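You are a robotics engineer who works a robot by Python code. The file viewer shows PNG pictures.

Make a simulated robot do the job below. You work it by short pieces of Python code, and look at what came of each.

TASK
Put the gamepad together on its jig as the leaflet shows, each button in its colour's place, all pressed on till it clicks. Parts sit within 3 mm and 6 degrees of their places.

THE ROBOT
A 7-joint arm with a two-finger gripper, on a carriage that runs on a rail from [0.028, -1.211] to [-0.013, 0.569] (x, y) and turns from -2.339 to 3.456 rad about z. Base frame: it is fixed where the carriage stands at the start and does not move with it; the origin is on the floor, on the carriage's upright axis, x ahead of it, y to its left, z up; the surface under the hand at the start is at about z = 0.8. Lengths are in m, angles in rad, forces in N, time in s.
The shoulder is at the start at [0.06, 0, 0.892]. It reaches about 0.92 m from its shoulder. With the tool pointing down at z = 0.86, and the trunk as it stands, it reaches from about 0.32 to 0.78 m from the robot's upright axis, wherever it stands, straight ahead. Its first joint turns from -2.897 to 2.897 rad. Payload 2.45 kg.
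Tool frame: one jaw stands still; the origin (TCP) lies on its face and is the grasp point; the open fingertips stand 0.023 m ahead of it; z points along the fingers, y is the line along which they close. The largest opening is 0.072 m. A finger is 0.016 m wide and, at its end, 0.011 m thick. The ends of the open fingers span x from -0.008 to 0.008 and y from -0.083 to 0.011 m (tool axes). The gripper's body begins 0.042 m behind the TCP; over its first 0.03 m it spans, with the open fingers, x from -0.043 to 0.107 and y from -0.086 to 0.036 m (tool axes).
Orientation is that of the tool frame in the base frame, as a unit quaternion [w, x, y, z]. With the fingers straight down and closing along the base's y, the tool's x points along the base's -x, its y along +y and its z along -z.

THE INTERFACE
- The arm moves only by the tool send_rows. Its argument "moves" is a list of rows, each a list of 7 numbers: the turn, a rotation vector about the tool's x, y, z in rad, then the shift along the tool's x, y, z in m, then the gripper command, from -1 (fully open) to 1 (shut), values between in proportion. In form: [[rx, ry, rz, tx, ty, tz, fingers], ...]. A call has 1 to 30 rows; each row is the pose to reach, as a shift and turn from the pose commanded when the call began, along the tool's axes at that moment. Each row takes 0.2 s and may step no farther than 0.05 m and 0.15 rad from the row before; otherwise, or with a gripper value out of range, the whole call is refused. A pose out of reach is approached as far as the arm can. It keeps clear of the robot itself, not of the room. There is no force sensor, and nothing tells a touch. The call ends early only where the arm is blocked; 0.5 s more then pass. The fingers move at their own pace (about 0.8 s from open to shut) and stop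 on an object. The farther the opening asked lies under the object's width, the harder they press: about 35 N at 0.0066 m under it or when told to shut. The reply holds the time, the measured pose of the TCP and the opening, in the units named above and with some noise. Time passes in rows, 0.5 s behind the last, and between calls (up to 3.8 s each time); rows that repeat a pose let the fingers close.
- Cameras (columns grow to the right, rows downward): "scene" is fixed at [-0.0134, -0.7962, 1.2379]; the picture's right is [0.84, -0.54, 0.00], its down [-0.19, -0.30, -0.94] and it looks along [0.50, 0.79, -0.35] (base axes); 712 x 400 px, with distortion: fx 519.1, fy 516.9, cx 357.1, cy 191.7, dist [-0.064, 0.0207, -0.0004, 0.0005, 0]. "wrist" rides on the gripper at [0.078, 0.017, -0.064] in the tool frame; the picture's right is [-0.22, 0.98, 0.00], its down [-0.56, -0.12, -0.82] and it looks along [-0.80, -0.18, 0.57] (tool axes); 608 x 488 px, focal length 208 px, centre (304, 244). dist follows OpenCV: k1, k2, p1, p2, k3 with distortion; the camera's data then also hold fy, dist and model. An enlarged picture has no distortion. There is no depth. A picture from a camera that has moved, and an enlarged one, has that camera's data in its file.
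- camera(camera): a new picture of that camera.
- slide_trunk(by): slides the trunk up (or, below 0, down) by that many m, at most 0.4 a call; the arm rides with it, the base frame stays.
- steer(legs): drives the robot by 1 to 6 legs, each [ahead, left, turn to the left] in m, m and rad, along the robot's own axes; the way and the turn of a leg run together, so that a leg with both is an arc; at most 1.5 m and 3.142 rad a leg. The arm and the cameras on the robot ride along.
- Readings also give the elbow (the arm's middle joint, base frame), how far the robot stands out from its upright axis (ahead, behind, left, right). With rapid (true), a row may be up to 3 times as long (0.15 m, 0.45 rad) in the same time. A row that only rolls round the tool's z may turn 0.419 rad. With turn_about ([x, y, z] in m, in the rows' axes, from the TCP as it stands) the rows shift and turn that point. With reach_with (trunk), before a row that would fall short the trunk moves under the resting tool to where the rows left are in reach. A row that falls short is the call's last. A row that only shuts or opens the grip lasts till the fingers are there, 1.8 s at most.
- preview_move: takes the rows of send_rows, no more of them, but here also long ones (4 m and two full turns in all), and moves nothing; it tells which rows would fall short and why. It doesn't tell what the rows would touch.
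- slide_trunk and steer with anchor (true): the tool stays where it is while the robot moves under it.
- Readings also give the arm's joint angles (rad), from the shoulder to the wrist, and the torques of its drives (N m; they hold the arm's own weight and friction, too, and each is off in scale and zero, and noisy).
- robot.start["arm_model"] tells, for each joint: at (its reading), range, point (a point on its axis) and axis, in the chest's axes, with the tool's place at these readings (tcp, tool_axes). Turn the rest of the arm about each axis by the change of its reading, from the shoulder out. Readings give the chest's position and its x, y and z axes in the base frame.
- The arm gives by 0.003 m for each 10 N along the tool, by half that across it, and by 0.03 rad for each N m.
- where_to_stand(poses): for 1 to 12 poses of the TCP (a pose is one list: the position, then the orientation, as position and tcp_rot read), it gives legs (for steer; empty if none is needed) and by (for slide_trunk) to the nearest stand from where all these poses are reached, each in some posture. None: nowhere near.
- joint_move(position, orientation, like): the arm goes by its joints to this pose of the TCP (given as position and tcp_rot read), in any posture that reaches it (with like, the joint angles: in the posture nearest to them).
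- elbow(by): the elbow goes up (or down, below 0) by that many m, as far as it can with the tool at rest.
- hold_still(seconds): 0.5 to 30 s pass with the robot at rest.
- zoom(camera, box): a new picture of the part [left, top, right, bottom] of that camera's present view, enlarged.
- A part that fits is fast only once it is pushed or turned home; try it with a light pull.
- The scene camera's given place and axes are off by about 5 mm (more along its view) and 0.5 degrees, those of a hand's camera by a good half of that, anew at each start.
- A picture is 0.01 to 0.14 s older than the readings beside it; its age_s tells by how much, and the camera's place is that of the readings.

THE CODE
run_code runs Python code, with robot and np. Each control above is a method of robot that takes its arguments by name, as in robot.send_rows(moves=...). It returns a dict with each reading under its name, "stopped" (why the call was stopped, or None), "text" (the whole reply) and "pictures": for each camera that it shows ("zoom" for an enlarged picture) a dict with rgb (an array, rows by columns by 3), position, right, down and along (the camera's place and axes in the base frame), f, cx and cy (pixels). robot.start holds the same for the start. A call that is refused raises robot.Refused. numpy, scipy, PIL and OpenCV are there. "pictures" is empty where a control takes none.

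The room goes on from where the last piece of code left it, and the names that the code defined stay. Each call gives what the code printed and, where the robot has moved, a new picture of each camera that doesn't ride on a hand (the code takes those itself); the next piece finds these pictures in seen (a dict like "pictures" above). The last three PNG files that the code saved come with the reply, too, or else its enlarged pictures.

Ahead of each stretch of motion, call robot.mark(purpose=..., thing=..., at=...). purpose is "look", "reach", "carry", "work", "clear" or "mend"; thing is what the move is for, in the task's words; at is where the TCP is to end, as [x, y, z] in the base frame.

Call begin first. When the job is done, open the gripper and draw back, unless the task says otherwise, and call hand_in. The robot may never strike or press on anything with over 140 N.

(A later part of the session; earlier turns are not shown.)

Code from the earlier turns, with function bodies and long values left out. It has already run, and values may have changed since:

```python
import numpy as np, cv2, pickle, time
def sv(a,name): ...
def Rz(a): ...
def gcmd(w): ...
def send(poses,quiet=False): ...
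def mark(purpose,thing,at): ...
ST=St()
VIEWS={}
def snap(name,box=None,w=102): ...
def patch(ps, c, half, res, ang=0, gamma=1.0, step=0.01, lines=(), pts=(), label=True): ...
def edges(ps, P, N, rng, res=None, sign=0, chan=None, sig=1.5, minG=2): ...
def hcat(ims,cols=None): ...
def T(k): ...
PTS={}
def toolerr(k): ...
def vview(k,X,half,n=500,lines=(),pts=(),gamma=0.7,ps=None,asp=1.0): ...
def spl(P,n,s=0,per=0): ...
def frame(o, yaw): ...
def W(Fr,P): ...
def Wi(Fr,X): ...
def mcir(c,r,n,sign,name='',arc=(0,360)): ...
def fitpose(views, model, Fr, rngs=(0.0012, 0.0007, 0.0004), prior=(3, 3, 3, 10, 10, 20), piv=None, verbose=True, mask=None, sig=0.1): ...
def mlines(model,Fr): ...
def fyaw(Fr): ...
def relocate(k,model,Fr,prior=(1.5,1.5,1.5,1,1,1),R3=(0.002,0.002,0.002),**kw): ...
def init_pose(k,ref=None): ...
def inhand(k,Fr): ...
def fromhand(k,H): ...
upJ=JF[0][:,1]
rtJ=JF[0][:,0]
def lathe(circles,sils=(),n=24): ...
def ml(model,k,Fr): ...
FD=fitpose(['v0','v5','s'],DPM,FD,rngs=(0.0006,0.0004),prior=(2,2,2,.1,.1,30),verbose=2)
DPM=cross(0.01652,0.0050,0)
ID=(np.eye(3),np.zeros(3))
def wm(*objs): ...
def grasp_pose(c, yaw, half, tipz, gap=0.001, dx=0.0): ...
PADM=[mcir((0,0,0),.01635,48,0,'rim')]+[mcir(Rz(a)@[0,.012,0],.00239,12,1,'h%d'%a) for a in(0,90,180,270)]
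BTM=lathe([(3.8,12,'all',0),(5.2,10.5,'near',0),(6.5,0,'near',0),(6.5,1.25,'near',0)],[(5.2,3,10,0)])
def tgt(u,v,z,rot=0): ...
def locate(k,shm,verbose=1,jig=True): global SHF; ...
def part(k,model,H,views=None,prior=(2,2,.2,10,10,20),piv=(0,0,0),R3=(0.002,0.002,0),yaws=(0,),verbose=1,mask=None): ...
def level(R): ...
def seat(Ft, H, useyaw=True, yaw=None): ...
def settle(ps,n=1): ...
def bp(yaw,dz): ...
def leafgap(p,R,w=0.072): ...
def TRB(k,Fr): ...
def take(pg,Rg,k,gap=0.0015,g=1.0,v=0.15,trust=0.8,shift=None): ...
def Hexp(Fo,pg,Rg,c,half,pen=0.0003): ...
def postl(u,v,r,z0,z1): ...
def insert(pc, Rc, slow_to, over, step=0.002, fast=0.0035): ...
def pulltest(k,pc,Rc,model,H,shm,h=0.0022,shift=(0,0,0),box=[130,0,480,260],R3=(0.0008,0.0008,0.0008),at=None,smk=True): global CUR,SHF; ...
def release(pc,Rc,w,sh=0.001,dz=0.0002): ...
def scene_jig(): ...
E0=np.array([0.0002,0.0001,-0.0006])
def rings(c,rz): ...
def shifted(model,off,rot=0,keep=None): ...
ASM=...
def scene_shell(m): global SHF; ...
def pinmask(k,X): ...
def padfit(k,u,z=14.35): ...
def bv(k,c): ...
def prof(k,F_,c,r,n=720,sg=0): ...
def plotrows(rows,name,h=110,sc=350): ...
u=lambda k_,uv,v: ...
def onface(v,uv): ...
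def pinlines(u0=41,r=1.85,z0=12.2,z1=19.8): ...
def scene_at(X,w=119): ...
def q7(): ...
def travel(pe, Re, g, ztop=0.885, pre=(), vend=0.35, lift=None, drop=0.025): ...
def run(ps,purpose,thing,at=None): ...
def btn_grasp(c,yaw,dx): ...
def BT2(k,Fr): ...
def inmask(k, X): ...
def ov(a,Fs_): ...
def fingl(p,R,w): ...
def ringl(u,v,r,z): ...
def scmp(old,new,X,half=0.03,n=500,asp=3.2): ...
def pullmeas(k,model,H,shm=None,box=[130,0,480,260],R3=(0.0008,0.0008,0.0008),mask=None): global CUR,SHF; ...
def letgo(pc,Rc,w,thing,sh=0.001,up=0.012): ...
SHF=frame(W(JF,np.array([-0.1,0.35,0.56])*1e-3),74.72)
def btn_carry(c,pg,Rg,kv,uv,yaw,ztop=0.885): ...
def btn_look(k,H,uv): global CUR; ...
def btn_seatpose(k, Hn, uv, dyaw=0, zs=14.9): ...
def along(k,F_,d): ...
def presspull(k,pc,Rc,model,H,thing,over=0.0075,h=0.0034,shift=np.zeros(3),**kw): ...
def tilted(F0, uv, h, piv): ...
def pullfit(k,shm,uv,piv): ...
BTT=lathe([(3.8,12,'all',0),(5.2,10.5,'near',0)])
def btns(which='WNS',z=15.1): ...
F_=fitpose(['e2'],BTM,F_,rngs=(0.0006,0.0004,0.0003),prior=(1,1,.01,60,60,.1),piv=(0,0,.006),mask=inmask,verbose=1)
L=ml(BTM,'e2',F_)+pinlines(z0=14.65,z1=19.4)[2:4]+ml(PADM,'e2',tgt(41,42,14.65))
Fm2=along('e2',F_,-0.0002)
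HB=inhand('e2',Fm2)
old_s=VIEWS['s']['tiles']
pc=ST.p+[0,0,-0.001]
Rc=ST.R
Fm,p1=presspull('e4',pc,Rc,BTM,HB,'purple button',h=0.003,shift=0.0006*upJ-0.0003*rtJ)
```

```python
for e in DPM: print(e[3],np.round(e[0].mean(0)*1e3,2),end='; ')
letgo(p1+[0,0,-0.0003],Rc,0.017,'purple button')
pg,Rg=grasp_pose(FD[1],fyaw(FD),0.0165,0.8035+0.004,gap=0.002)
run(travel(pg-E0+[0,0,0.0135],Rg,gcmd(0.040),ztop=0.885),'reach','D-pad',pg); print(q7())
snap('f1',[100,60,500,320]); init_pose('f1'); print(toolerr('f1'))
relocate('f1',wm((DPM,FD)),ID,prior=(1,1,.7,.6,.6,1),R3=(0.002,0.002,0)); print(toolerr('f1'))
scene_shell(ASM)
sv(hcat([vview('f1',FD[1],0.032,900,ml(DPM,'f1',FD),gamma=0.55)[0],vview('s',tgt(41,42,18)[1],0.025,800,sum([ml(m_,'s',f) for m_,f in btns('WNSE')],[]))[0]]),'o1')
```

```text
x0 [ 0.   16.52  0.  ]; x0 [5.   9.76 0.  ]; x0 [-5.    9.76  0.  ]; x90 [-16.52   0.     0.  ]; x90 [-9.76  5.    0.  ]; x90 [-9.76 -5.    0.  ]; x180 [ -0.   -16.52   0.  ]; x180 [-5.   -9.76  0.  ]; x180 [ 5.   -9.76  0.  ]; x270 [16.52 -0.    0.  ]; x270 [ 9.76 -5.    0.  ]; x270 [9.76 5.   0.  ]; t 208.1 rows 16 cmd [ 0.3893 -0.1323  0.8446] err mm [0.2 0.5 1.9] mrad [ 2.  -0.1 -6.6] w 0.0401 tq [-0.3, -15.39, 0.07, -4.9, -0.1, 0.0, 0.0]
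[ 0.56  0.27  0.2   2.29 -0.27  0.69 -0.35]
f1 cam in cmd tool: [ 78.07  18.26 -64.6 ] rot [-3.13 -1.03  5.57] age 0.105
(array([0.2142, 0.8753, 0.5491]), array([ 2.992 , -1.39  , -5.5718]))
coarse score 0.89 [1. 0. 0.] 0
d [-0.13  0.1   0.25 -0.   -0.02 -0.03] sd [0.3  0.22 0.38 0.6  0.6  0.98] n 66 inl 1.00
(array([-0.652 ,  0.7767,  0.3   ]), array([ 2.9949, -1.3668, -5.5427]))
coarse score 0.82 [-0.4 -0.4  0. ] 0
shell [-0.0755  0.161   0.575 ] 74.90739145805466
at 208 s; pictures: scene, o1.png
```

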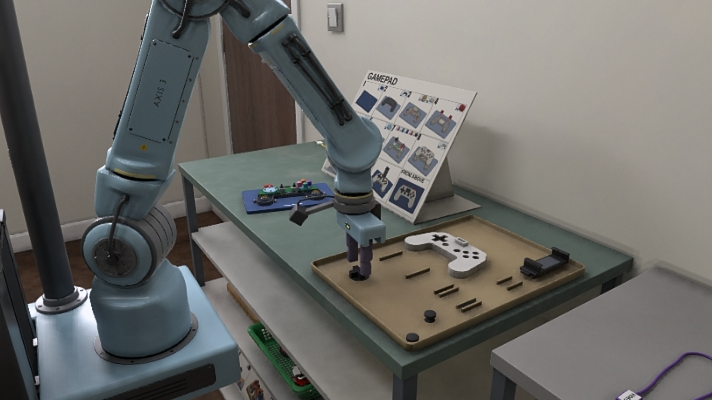

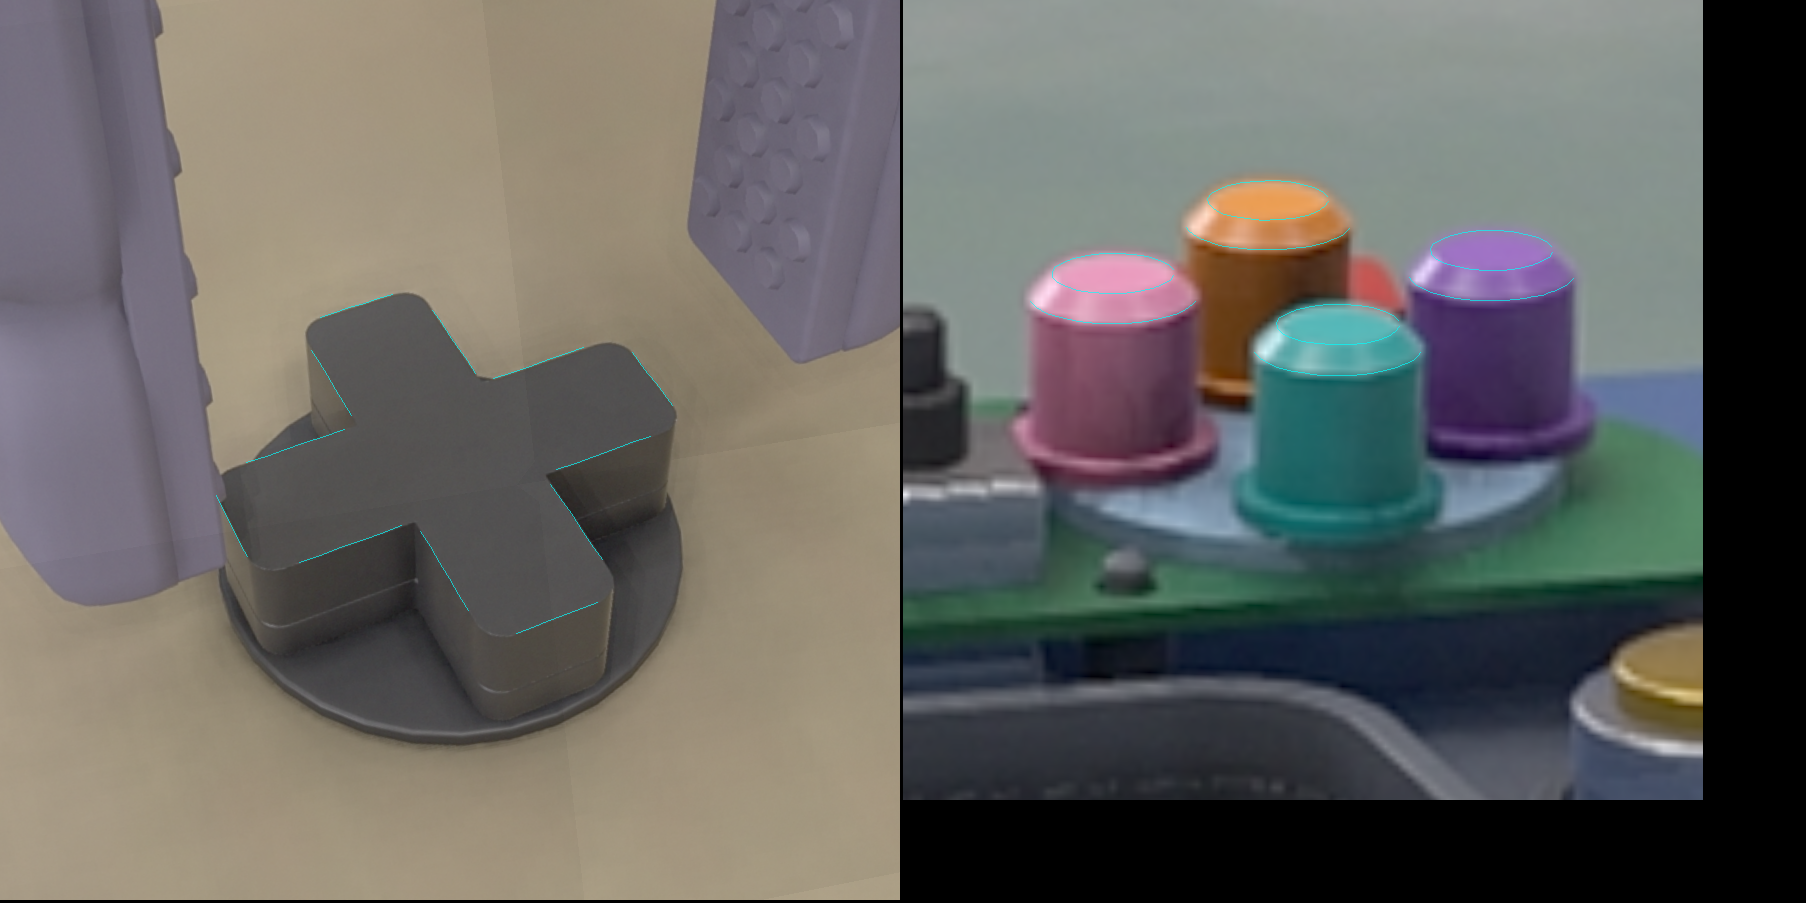

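```python
mark('reach','D-pad',pg); take(pg,Rg,'f1',gap=0.002,shift=0.0014)
print(ST.last['grip_width']); assert 0.029<ST.last['grip_width']<0.035
HD=Hexp(FD,pg,Rg,FD[1],0.0165,pen=0.0005); print(HD[1]*1e3)
pc,Rc=seat(tgt(-41,42,22.8+11.5,-90),HD); pc=pc-E0; print(np.degrees(np.arctan2(Rc[1,1],Rc[0,1]))-90)
ps=travel(pc,Rc,1.0,ztop=0.885,vend=0.3); run(ps+[ps[-1]],'carry','D-pad'); print(q7())
snap('f2',[130,0,520,280]); CUR='f2'; locate('f2',ASM,0)
DP2=lambda k,Fr: list(DPM)+lathe([(17.7,-10.5,'near',0)],n=30)(k,Fr)
Fm=part('f2',DPM,HD,views=['f2','s'],prior=(2,2,1,20,20,30),R3=(0.002,0.002,0.0012),mask=inmask)
sv(hcat([vview(q,tgt(-41,42,24)[1],0.026,900,ml(DP2,q,Fm)+pinlines(-41,z0=14.65,z1=19.4),gamma=0.55)[0] for q in('f2','s')]),'o1')
```

```text
t 209.8 rows 5 cmd [ 0.3898 -0.1342  0.8304] err mm [ 0.4 -0.6  0.7] mrad [ 2.  -0.1 -0.2] w 0.0319 tq [0.06, -16.35, 0.45, -4.39, -0.04, -0.02, 0.0]
0.0319
[ -0.     -16.      15.5346]
-15.092608542035265
t 213.6 rows 18 cmd [0.4117 0.2917 0.8585] err mm [-0.3 -0.5  1. ] mrad [-4.   0.5  6.8] w 0.0319 tq [0.3, -19.99, 1.7, -5.03, 0.02, 0.07, -0.03]
[-0.37  0.46  0.42  1.94 -0.5   0.93  0.95]
f2 cam in cmd tool: [ 76.65  16.71 -64.83] rot [ 4.46 -0.99 -6.38] age 0.11
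coarse score 0.68 [ 1.4 -1.   1.2] 0
coarse score 0.77 [-0.4 -0.2  0. ] 0
err (array([ 0.1795,  0.2783, -0.5392]), array([-5.1624, -0.3223,  6.5679])) shell [-0.3503  0.0841  0.5689] 74.90
coarse score 0.94 [ 0.  -1.4  1. ] 0
d [-0.05 -0.12  0.11 -3.15  0.04 -3.6 ] sd [0.08 0.11 0.1  6.09 9.4  6.68] n 89 inl 0.81
part in shell [-42.1891  42.2054  35.5504] yaw -89.82 tilt [1.5 4.9] in hand [  1.5219 -15.9542  14.4272] was [ -0.     -16.      15.5346] tip [-40.7596  58.1271  26.9016]
at 214 s; pictures: scene, o1.png
```

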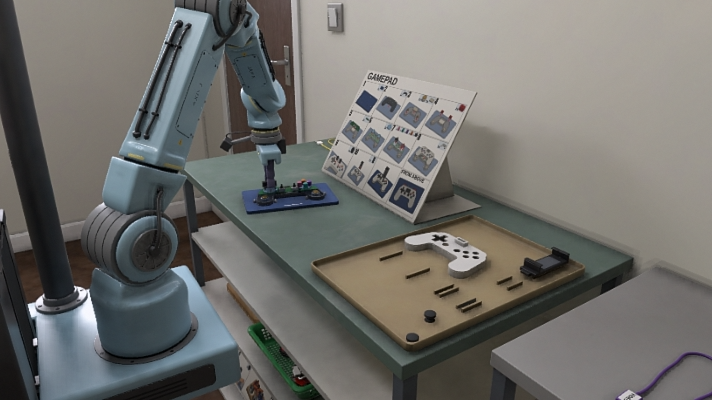

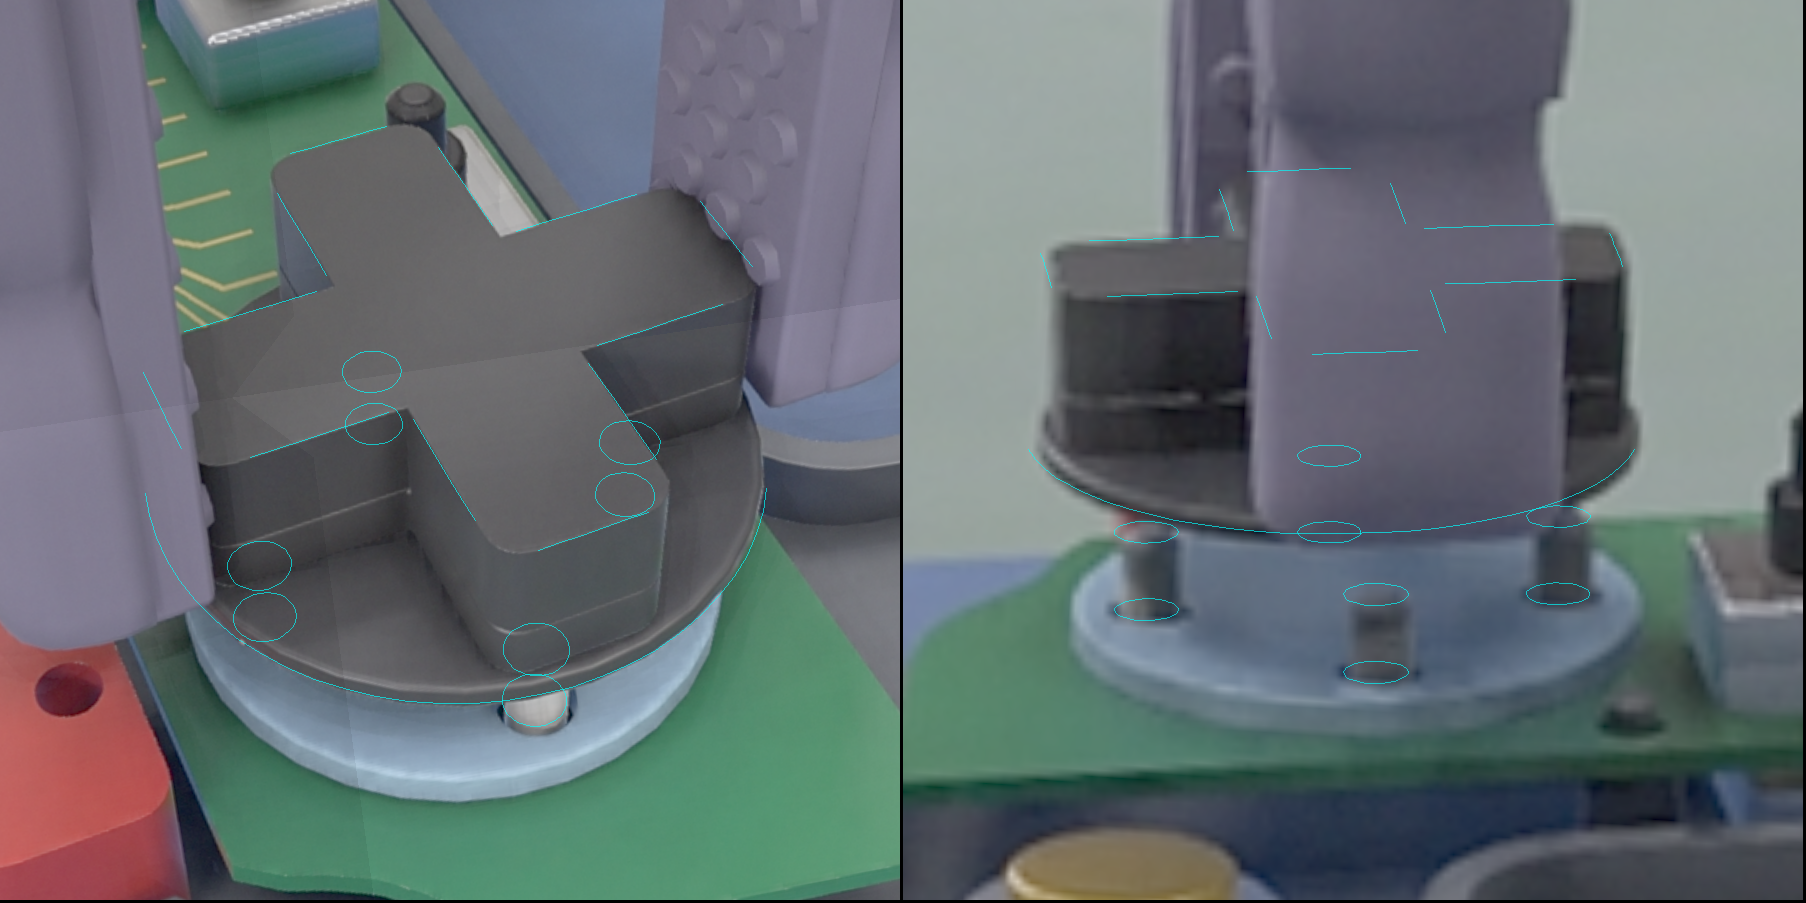

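```python
HD=inhand('f2',Fm)
pc,Rc=btn_seatpose('f2',HD,(-41,42),-0.18,zs=15.1+11.5)
mark('carry','D-pad',pc)
send([(pc+[0,0,z],Rc,1.0) for z in (0.0074,0.0057,0.0042,0.0028,0.0014,0.0014)])
snap('f3',[130,0,520,280]); CUR='f3'; locate('f3',ASM,0)
Fm=part('f3',DPM,HD,views=['f3','s'],prior=(2,2,1,20,20,30),R3=(0.001,0.001,0.001),mask=inmask)
sv(hcat([vview(q,tgt(-41,42,20)[1],0.026,900,ml(DP2,q,Fm),gamma=0.55)[0] for q in('f3','s')]),'o1')
```

```text
t 215.0 rows 6 cmd [0.4128 0.2912 0.8509] err mm [ 1.2 -0.2 -0.5] mrad [-4.   0.5  1.7] w 0.0319 tq [-0.4, -20.17, 1.54, -5.01, -0.04, 0.21, -0.01]
f3 cam in cmd tool: [ 78.26  17.84 -63.48] rot [ 4.2  -0.28 -2.05] age 0.094
coarse score 0.76 [-0.2  0.4  0. ] 0
coarse score 0.80 [0. 0. 0.] 0
err (array([ 0.3911,  0.0909, -0.5563]), array([-4.5133, -0.1545,  1.3921])) shell [-0.3181  0.0705  0.5658] 74.90
coarse score 0.92 [ 0.   0.2 -0.2] 0
d [ 0.03 -0.16  0.17  0.37 -0.73 -1.08] sd [0.08 0.11 0.1  6.04 9.45 6.79] n 90 inl 0.79
part in shell [-40.8244  41.8768  27.9464] yaw -90.36 tilt [1.5 5. ] in hand [  1.4809 -15.9821  14.4578] was [  1.5219 -15.9542  14.4272] tip [-39.306   57.8191  19.3368]
at 215 s; pictures: scene, o1.png
```

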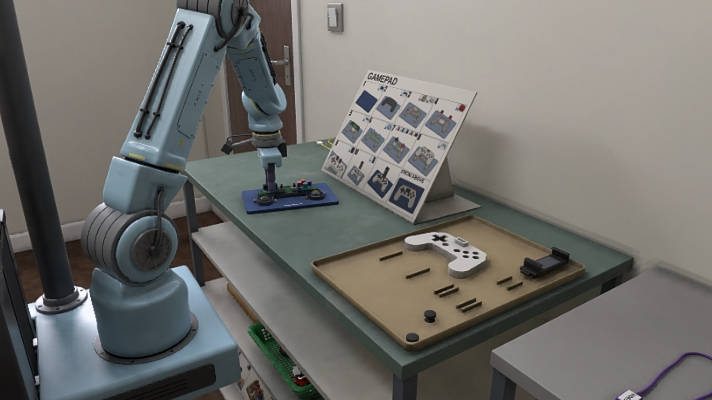

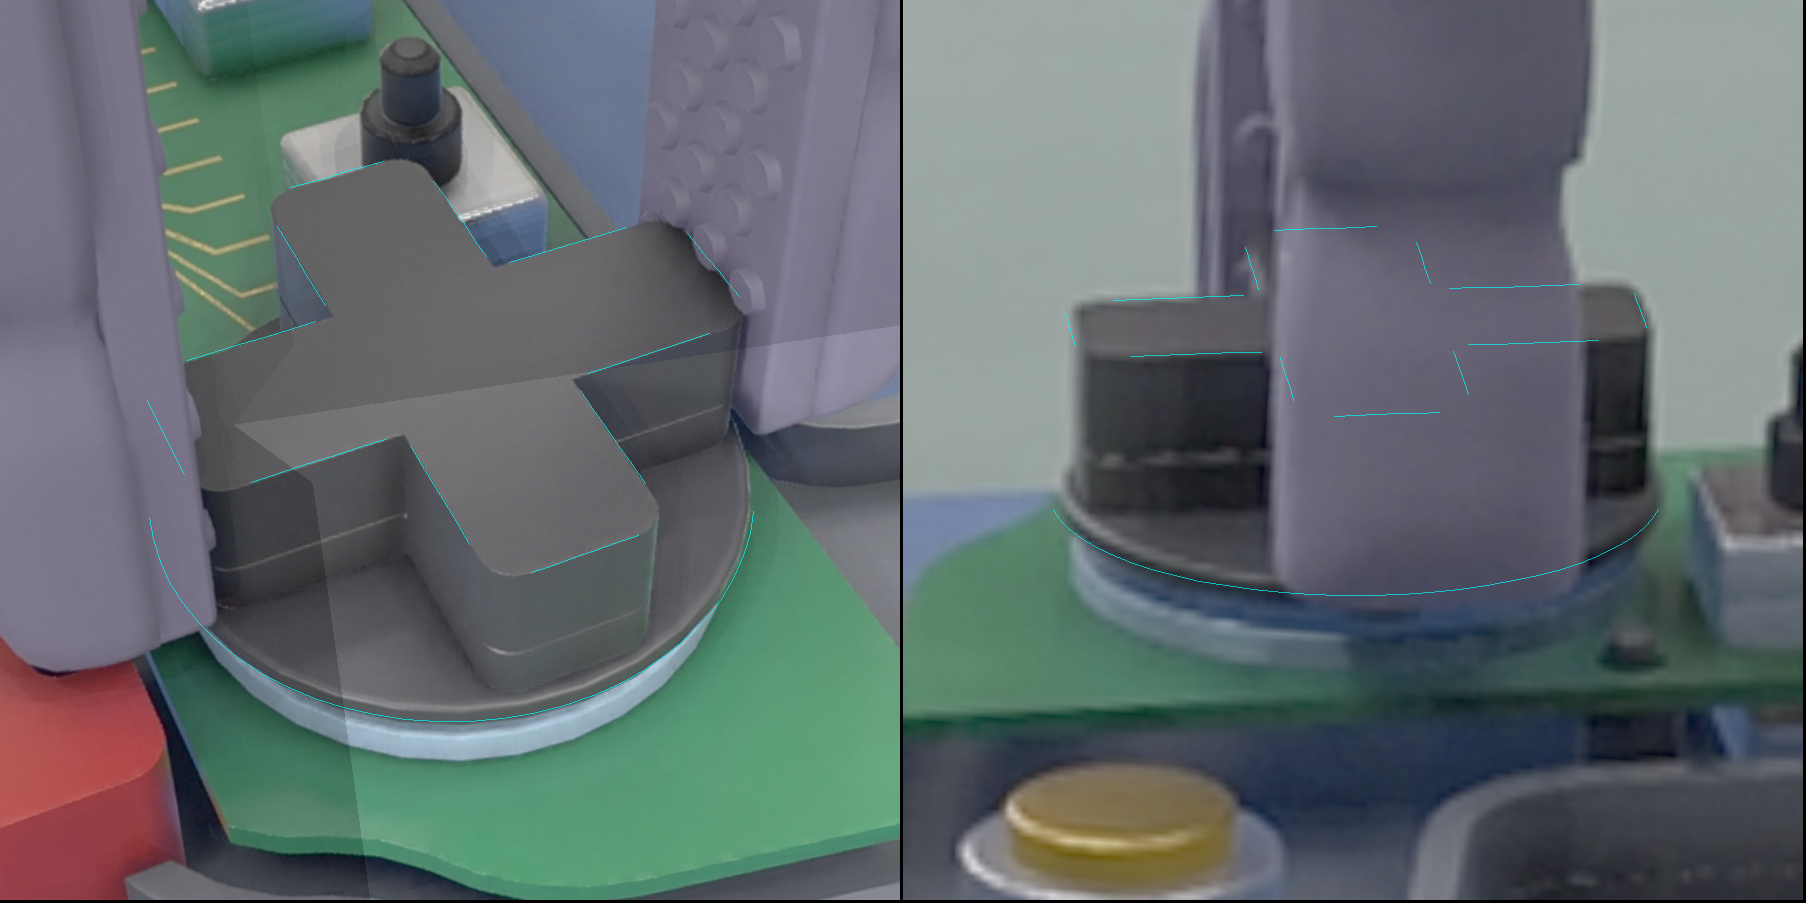

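```python
old_s=VIEWS['s']['tiles']
pc=ST.p+[0,0,-0.00135]; Rc=Rz(0.2)@ST.R; SH0=SHF
Fm,p1=presspull('f4',pc,Rc,DPM,HD,'D-pad',over=0.008,h=0.003,box=[130,0,520,280])
pullfit('f4',ASM,(-41,42),np.array([65,5.]))
sv(scmp(old_s,VIEWS['s']['tiles'],tgt(0,30,10)[1],0.028,560),'o1')
```

```text
t 216.0 rows 5 cmd [0.4128 0.2912 0.8416] err mm [0.  0.2 9. ] mrad [-8.2 -0.9 -1.8] w 0.0319 tq [-0.54, -11.28, 0.98, -1.44, 0.26, -0.5, 0.0]
t 217.1 rows 4 cmd [0.4128 0.2912 0.8526] err mm [ 0.9 -3.1  0.2] mrad [-1.7  2.2 -3.8] w 0.0319 tq [0.43, -21.63, 1.83, -5.63, 0.02, 0.23, -0.04]
f4 cam in cmd tool: [ 78.3   18.5  -64.93] rot [4.29 0.14 3.37] age 0.113
coarse score 0.86 [-0.4  0.8  1.6] 0
coarse score 0.46 [ 0.4 -0.4  2.6] 0
part in shell [-41.1283  42.0268  26.4436] yaw -90.53 tilt [1.4 4.8] in hand [  1.4448 -15.9826  14.4282] was [  1.5219 -15.9542  14.4272] tip [-39.6157  57.9516  17.7765]
shell now [-0.1244 -0.1653  3.3878] 74.92 tilt [ 1.6 -2.4] rose at the part 2.99
coarse score 0.34 [ 1.  -1.4  0.6] 0
d [-0.1   0.09  0.04 -4.08  0.22  1.3 ] sd [0.05 0.04 0.03 1.01 0.62 0.95] n 595 inl 0.55
0 rose 0.60 [ 0.8134 -1.4926  1.3329] 74.99
coarse score 0.34 [ 0.6 -1.2  0.6] 0
d [-0.39  0.4   0.17 -8.45 -0.25 -3.68] sd [0.04 0.04 0.03 0.88 0.55 0.9 ] n 651 inl 0.59
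1.2 rose 1.85 [-0.0092 -1.0106  2.2193] 74.71
coarse score 0.45 [-0.2  0.2  0.6] 0
d [-0.03 -0.11 -0.   -5.12 -4.09  0.41] sd [0.04 0.04 0.03 0.86 0.51 0.8 ] n 689 inl 0.60
2.4 rose 2.77 [-0.2941 -0.1129  2.5979] 74.94
coarse score 0.40 [1.4 0.4 0.6] 0
d [-0.16 -0.05  0.29  0.9  -2.7  -1.03] sd [0.05 0.04 0.03 0.85 0.54 0.86] n 682 inl 0.55
3.4 rose 4.16 [1.1507 0.1687 3.204 ] 74.85
at 217 s; pictures: scene, o1.png
```

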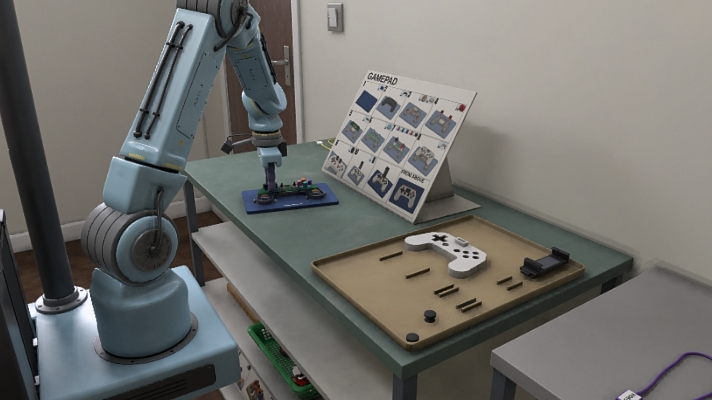

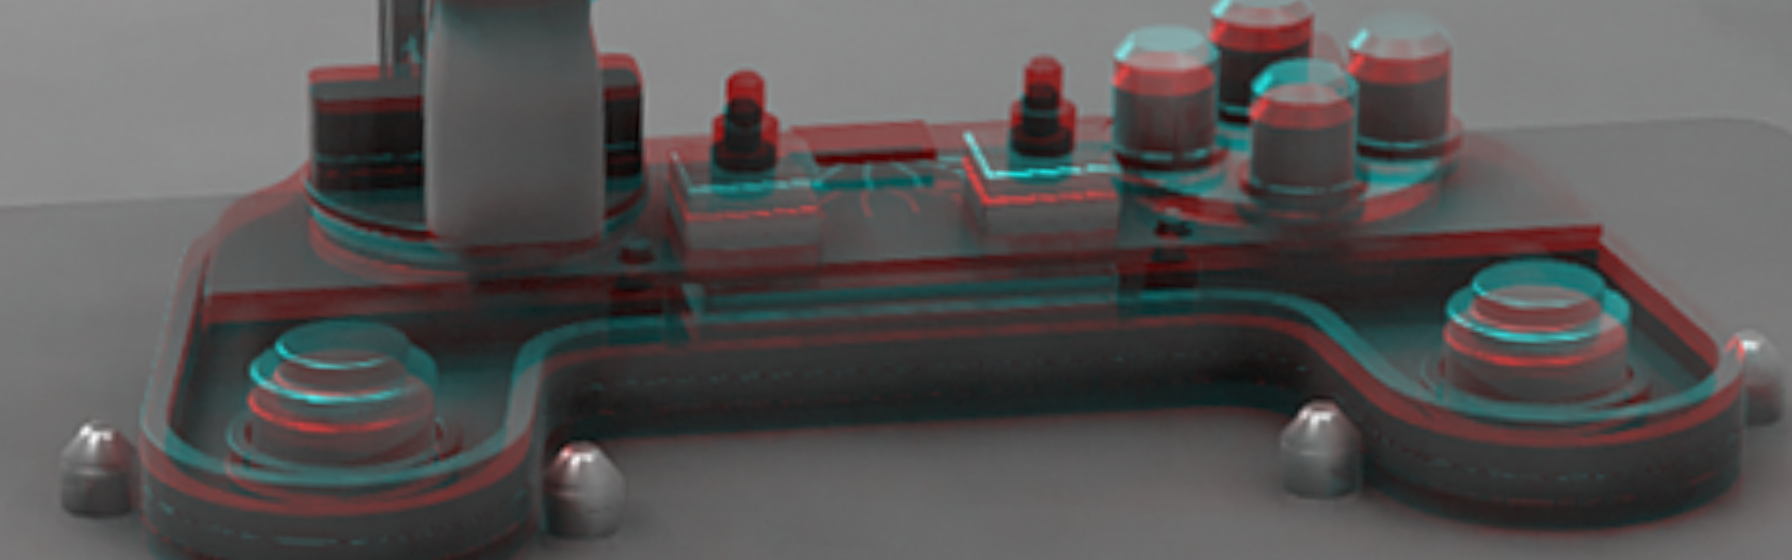

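```python
print({k:np.round(v,4) for k,v in PTS.items() if k.startswith('h')})
cT=np.array([0.572,-0.172,0.8178])
VIEWS['s']['tiles']=[scene_at([0.56,-0.125,0.815]),scene_at([0.56,-0.21,0.815]),scene_at([0.565,-0.17,0.835]),scene_at([0.56,-0.17,0.795])]
sv(vview('s',np.array([0.565,-0.172,0.812]),0.05,800,asp=2.2,gamma=1.0)[0],'o1')
ims=[patch(T(k),cT,0.09,0.0002) for k in('v1','v2')]
sv(hcat(ims),'o2')
ims=[patch(T(k),cT,0.09,0.0002) for k in('v0','v3')]
sv(hcat(ims),'o3')
```

```text
{'hLs': array([ 0.5708, -0.1576,  0.8178]), 'hRs': array([ 0.5715, -0.1876,  0.8178]), 'hW': array([ 0.5808, -0.2014,  0.8178]), 'hN': array([ 0.5931, -0.2131,  0.8179]), 'hE': array([ 0.5814, -0.2254,  0.8179]), 'hS': array([ 0.5691, -0.2137,  0.8179])}
at 217 s; pictures: o1.png, o2.png, o3.png
```

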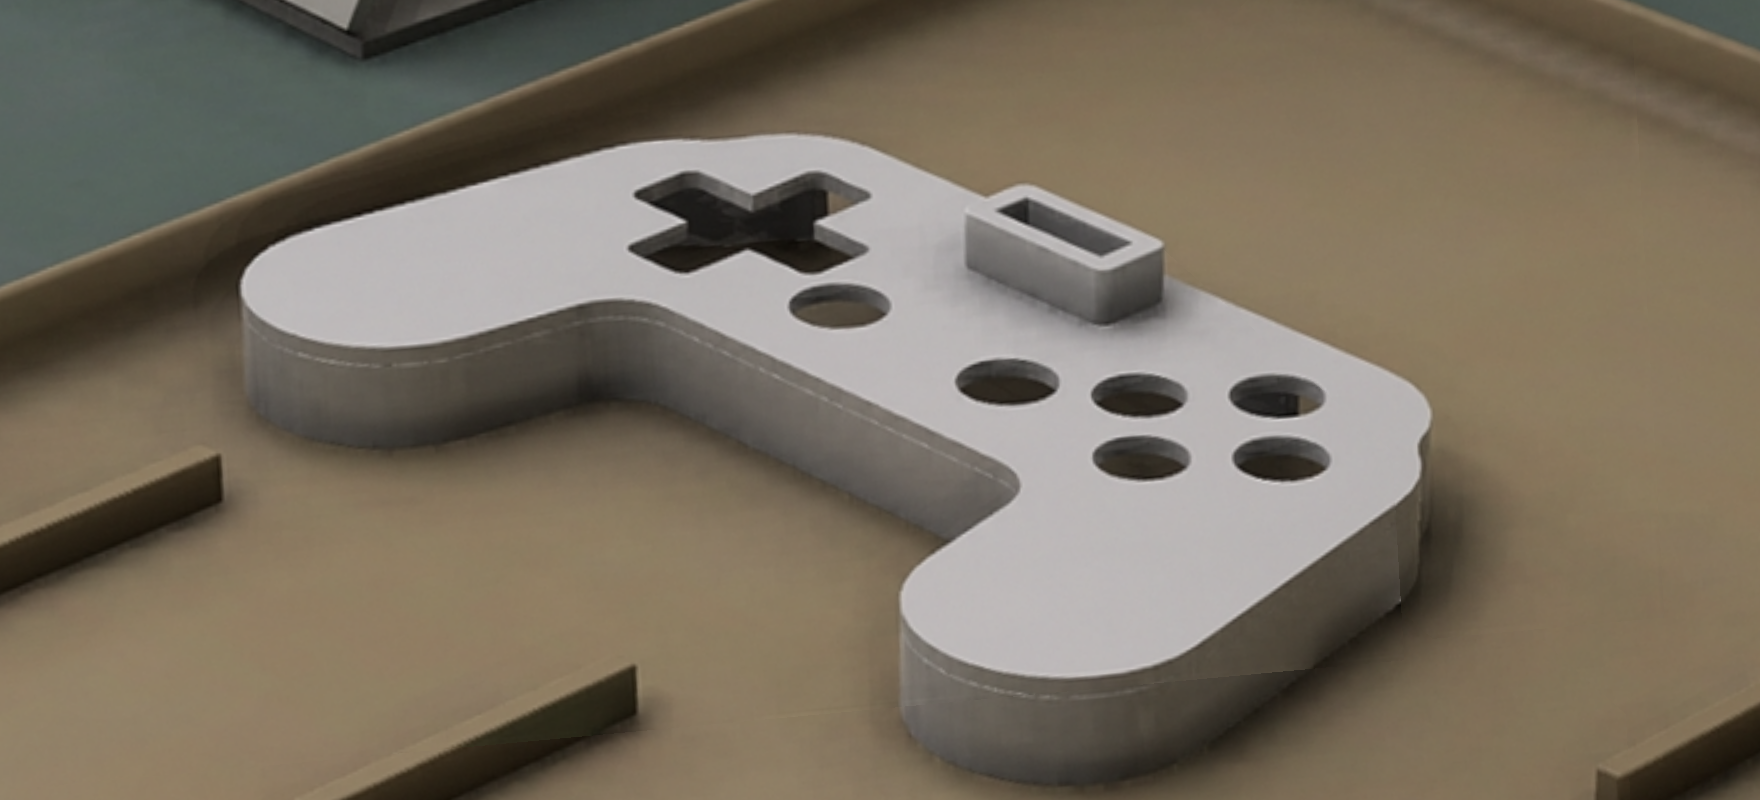

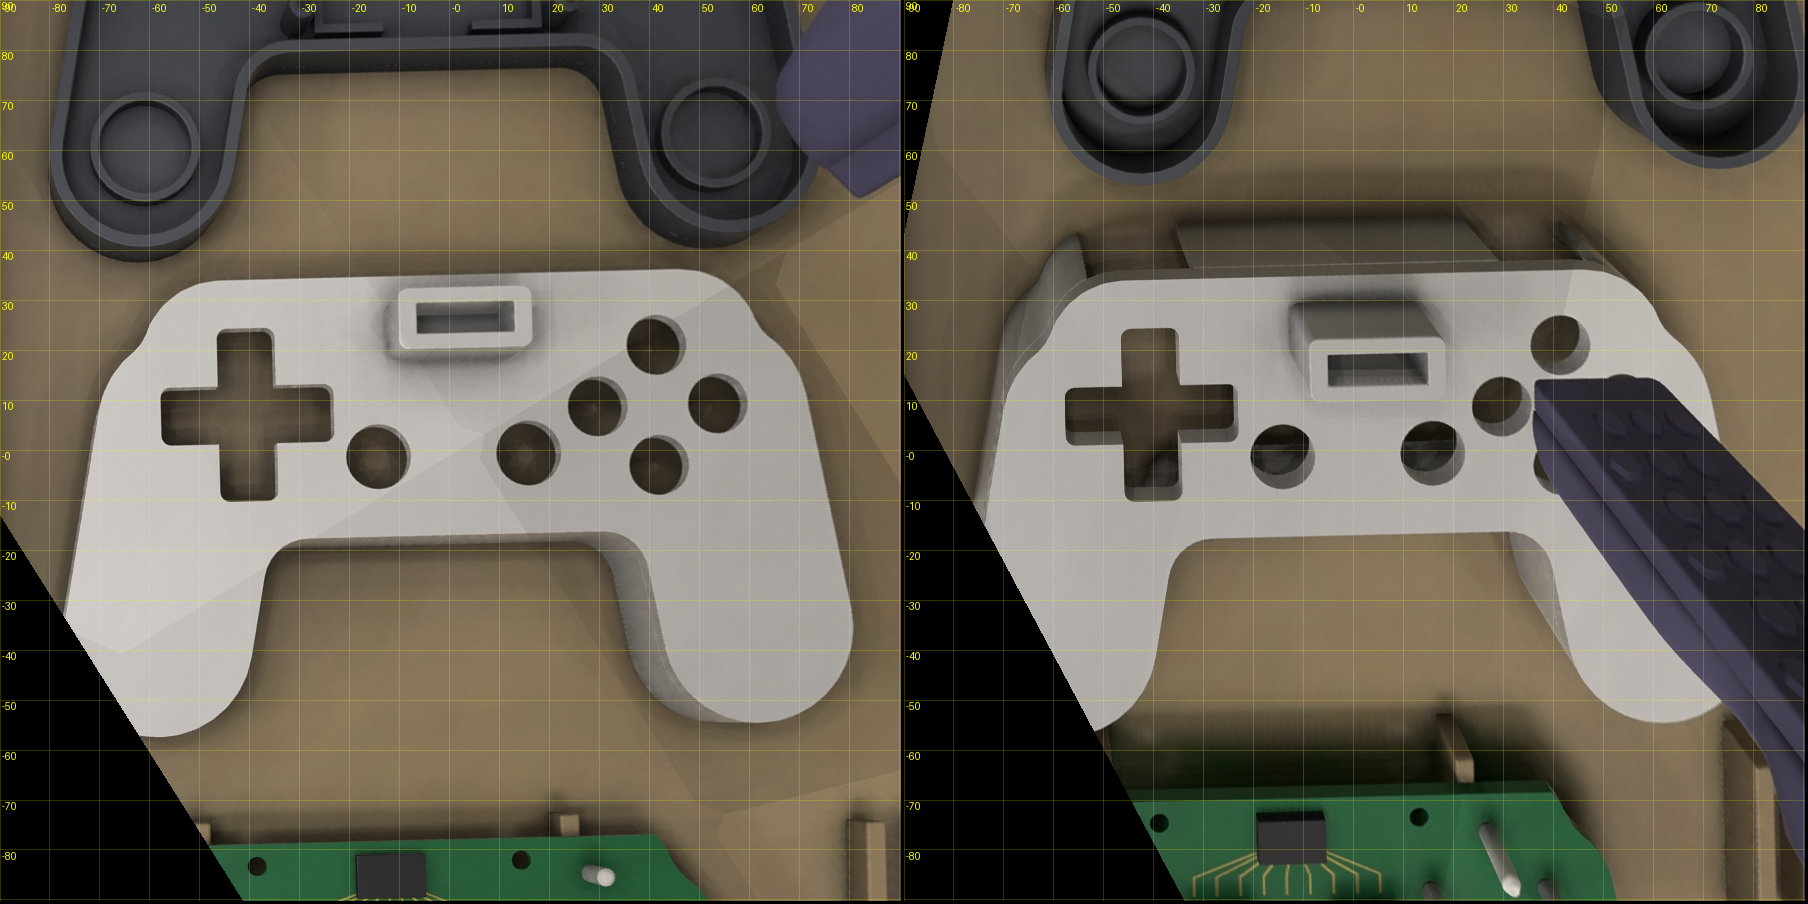

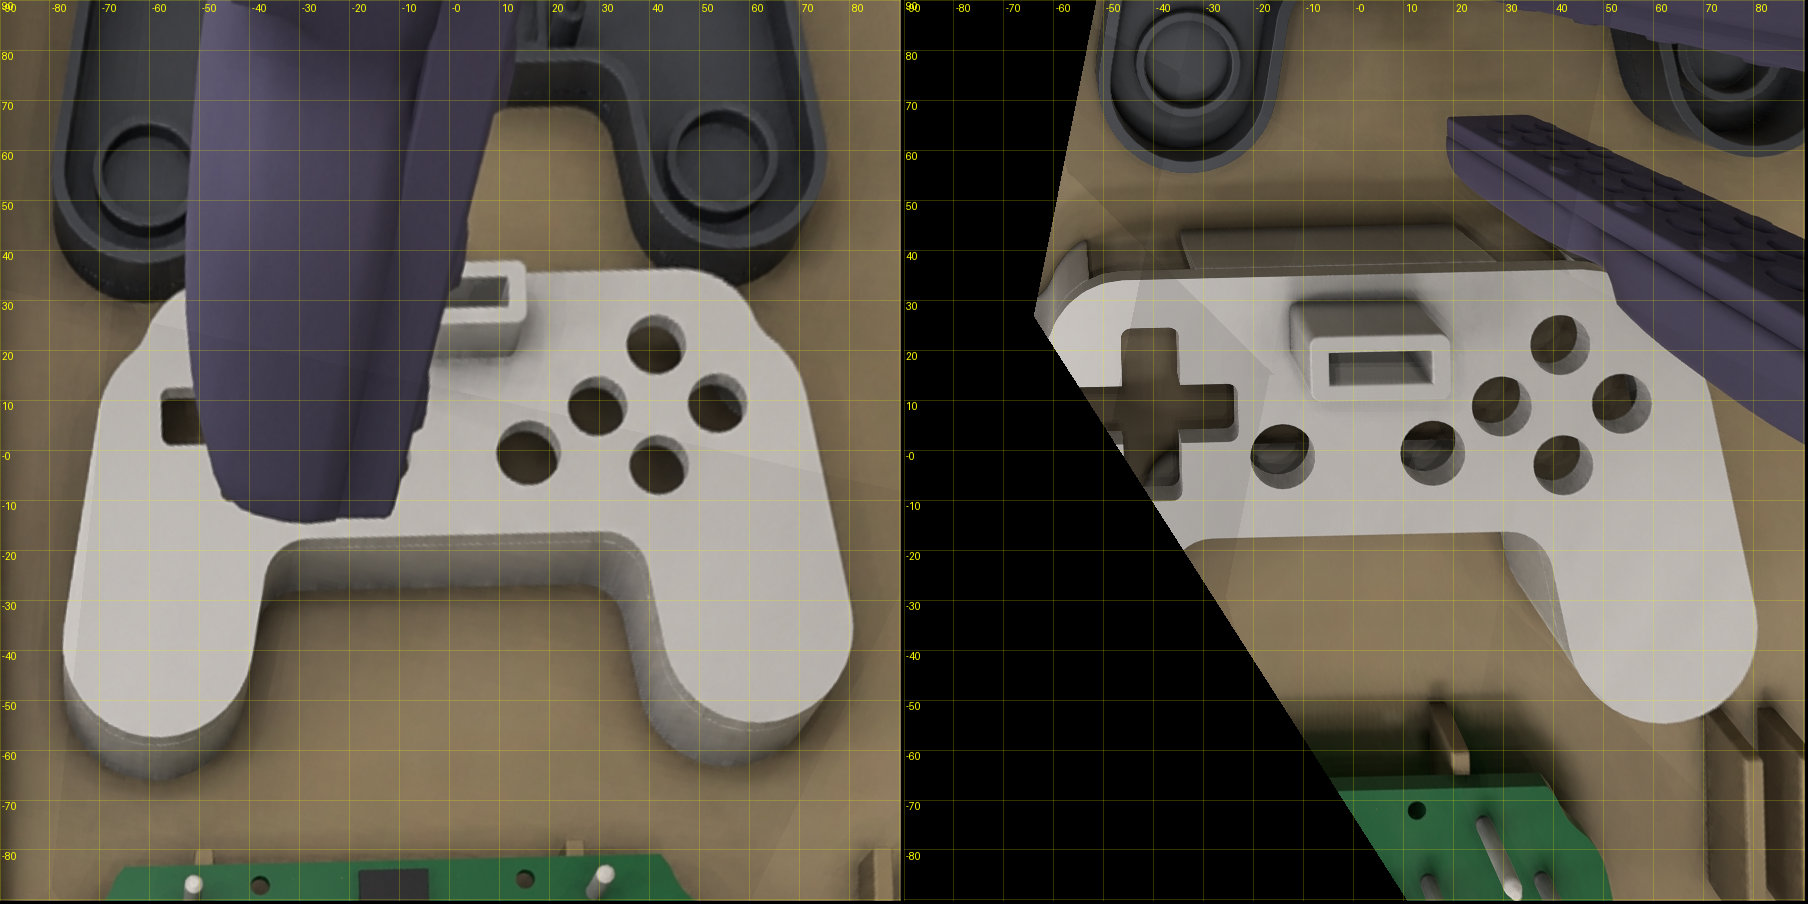

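```python
a,b=PTS['hLs'],PTS['hRs']; ywT=np.degrees(np.arctan2(*(b-a)[[1,0]]))+90
FT=frame((0,0,0),ywT); FT=(FT[0],(a+b)/2-FT[0]@[0,0.0329,0]); print(ywT,FT[1],[np.round(Wi(FT,PTS[k])*1e3,2) for k in('hW','hN','hE','hS')])
# right half of the outline, from the v1 ortho picture (pixel places), snapped to edges
px=np.array([(470,537),(560,534),(605,532),(628,537),(641,552),(648,585),(657,625),(665,662),(685,695),(718,716),(757,722),(800,711),(833,685),(850,650),(852,615),(843,570),(826,490),(808,405),(799,373),(783,348),(765,330),(752,308),(735,287),(710,273),(680,269),(600,271),(470,274)],float)
Pw=cT+np.c_[(450-px[:,1])*0.0002,-(px[:,0]-450)*0.0002,0*px[:,0]]
Q=spl(Pw,160); Q=Q[0] if isinstance(Q,tuple) else Q; Q=np.array(Q); print(Q.shape)
if Q.shape[1]==2: Q=np.c_[Q,np.full(len(Q),cT[2])]
for it in range(2):
    D=np.gradient(Q,axis=0); D/=np.linalg.norm(D,axis=1,keepdims=True); Nn=np.cross(D,[0,0,1.])
    E,w=edges(T('v1'),Q,Nn,0.0012/(it+1),sign=-1)
    Q=np.where((w>0)[:,None],E,Q); Q[1:-1]=0.25*Q[:-2]+0.5*Q[1:-1]+0.25*Q[2:]
D=np.gradient(Q,axis=0); D/=np.linalg.norm(D,axis=1,keepdims=True); Nn=np.cross(D,[0,0,1.])
OP=Wi(FT,Q); OP[:,2]=0; ON=Nn@FT[0]
print(np.round(OP[[2,10,20,-20,-10,-3],:2]*1e3,2),np.round(ON[[2,-3]],2),OP[:,0].max(),OP[:,1].min())
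TOUT=[(OP,ON,-1,'outR'),(OP*[-1,1,1],ON*[-1,1,1],-1,'outL')]
THOL=[mcir((u*1e-3,v*1e-3,0),r*1e-3,16,1,'h') for u,v,r in[(-15,32.9,6.45),(15,32.9,6.45),(29,42,5.95),(53,42,5.95),(41,54,5.95),(41,30,5.95)]]
TCR=[(e[0]+e[1]*0.00072+[-0.041,0.042,0],e[1],1,'x') for e in DPM]
TSM=TOUT+THOL+TCR
FT=fitpose(['v1','v2','v3'],TSM,FT,verbose=2,prior=(1,1,.3,2,2,10)); print(FT[1],fyaw(FT))
Fs_=fitpose(['s'],TSM,FT,prior=(2,2,.01,.1,.1,20),piv=(0,.04,0)); print(Wi(FT,Fs_[1])*1e3)
sv(patch(T('v1'),W(FT,(0,0.025,0)),0.085,0.0001,ang=fyaw(FT),lines=mlines(TSM,FT))[300:1400],'o1')
```

```text
1.3799791025232793 [ 0.5382 -0.1734  0.8178] [array([29.01, 41.9 ,  0.01]), array([41.01, 53.92,  0.01]), array([53.02, 41.9 ,  0.02]), array([41.02, 29.89,  0.01])]
(160, 3)
[[ 6.03 16.86]
 [17.93 16.88]
 [32.93 16.11]
 [32.81 68.97]
 [17.76 68.96]
 [ 7.25 68.93]] [[ 0.   -1.    0.  ]
 [-0.01  1.    0.  ]] 0.07900838751915891 -0.02208810679386084
d [ 0.01 -0.03 -0.03  0.18 -0.2  -0.18] sd [0.02 0.02 0.04 0.68 0.5  0.45] n 1183 inl 0.95
   v1 outR 160 / 160 med -0.01 inl 0.99
   v1 outL 139 / 160 med -0.02 inl 0.98
   v1 h 16 / 16 med 0.02 inl 1.00
   v1 h 16 / 16 med 0.02 inl 1.00
   v1 h 16 / 16 med 0.01 inl 0.88
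   v1 h 16 / 16 med -0.00 inl 0.88
   v1 h 16 / 16 med 0.01 inl 0.94
   v1 h 16 / 16 med -0.02 inl 0.94
   v1 x 6 / 6 med -0.01 inl 1.00
   v1 x 6 / 6 med 0.02 inl 1.00
   v1 x 6 / 6 med 0.13 inl 0.00
   v1 x 6 / 6 med 0.11 inl 1.00
   v1 x 6 / 6 med -0.01 inl 1.00
   v1 x 6 / 6 med 0.15 inl 0.00
   v1 x 6 / 6 med 0.14 inl 0.00
   v1 x 6 / 6 med 0.13 inl 0.17
   v1 x 6 / 6 med 0.02 inl 1.00
   v1 x 6 / 6 med -0.00 inl 1.00
   v1 x 6 / 6 med 0.14 inl 0.00
   v1 x 6 / 6 med -0.00 inl 1.00
   v2 outR 117 / 117 med -0.02 inl 0.97
   v2 outL 119 / 160 med -0.02 inl 0.94
   v2 h 16 / 16 med 0.02 inl 1.00
   v2 h 16 / 16 med 0.02 inl 1.00
   v2 h 13 / 13 med 0.01 inl 0.92
   v2 h 13 / 13 med 0.01 inl 1.00
   v2 x 6 / 6 med -0.00 inl 1.00
   v2 x 6 / 6 med 0.09 inl 1.00
   v2 x 6 / 6 med 0.09 inl 1.00
   v2 x 6 / 6 med 0.07 inl 1.00
   v2 x 6 / 6 med -0.00 inl 1.00
   v2 x 6 / 6 med 0.10 inl 1.00
   v2 x 6 / 6 med 0.09 inl 1.00
   v2 x 6 / 6 med 0.08 inl 1.00
   v2 x 6 / 6 med 0.08 inl 1.00
   v2 x 6 / 6 med 0.07 inl 1.00
   v2 x 6 / 6 med 0.10 inl 1.00
   v2 x 6 / 6 med -0.01 inl 1.00
   v3 outR 136 / 137 med 0.01 inl 0.99
   v3 outL 64 / 160 med 0.00 inl 1.00
   v3 h 16 / 16 med 0.03 inl 1.00
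   v3 h 16 / 16 med 0.02 inl 0.94
   v3 h 16 / 16 med 0.02 inl 1.00
   v3 h 16 / 16 med -0.01 inl 1.00
   v3 h 16 / 16 med 0.02 inl 1.00
   v3 h 16 / 16 med 0.01 inl 1.00
   v3 x 6 / 6 med 0.05 inl 1.00
   v3 x 6 / 6 med 0.09 inl 0.83
   v3 x 6 / 6 med 0.08 inl 1.00
   v3 x 6 / 6 med 0.04 inl 1.00
   v3 x 1 / 6 med 0.09 inl 1.00
   v3 x 3 / 6 med 0.09 inl 1.00
   v3 x 2 / 6 med 0.08 inl 1.00
   v3 x 6 / 6 med 0.09 inl 1.00
   v3 x 6 / 6 med 0.07 inl 1.00
   v3 x 6 / 6 med 0.09 inl 1.00
   v3 x 6 / 6 med 0.03 inl 1.00
[ 0.5382 -0.1734  0.8178] 1.3699222445221957
d [-0.03  0.61  0.    0.    0.    0.65] sd [0.05 0.04 0.01 0.1  0.1  0.92] n 476 inl 0.97
[-0.0039  0.6087 -0.0001]
at 217 s; pictures: o1.png
```

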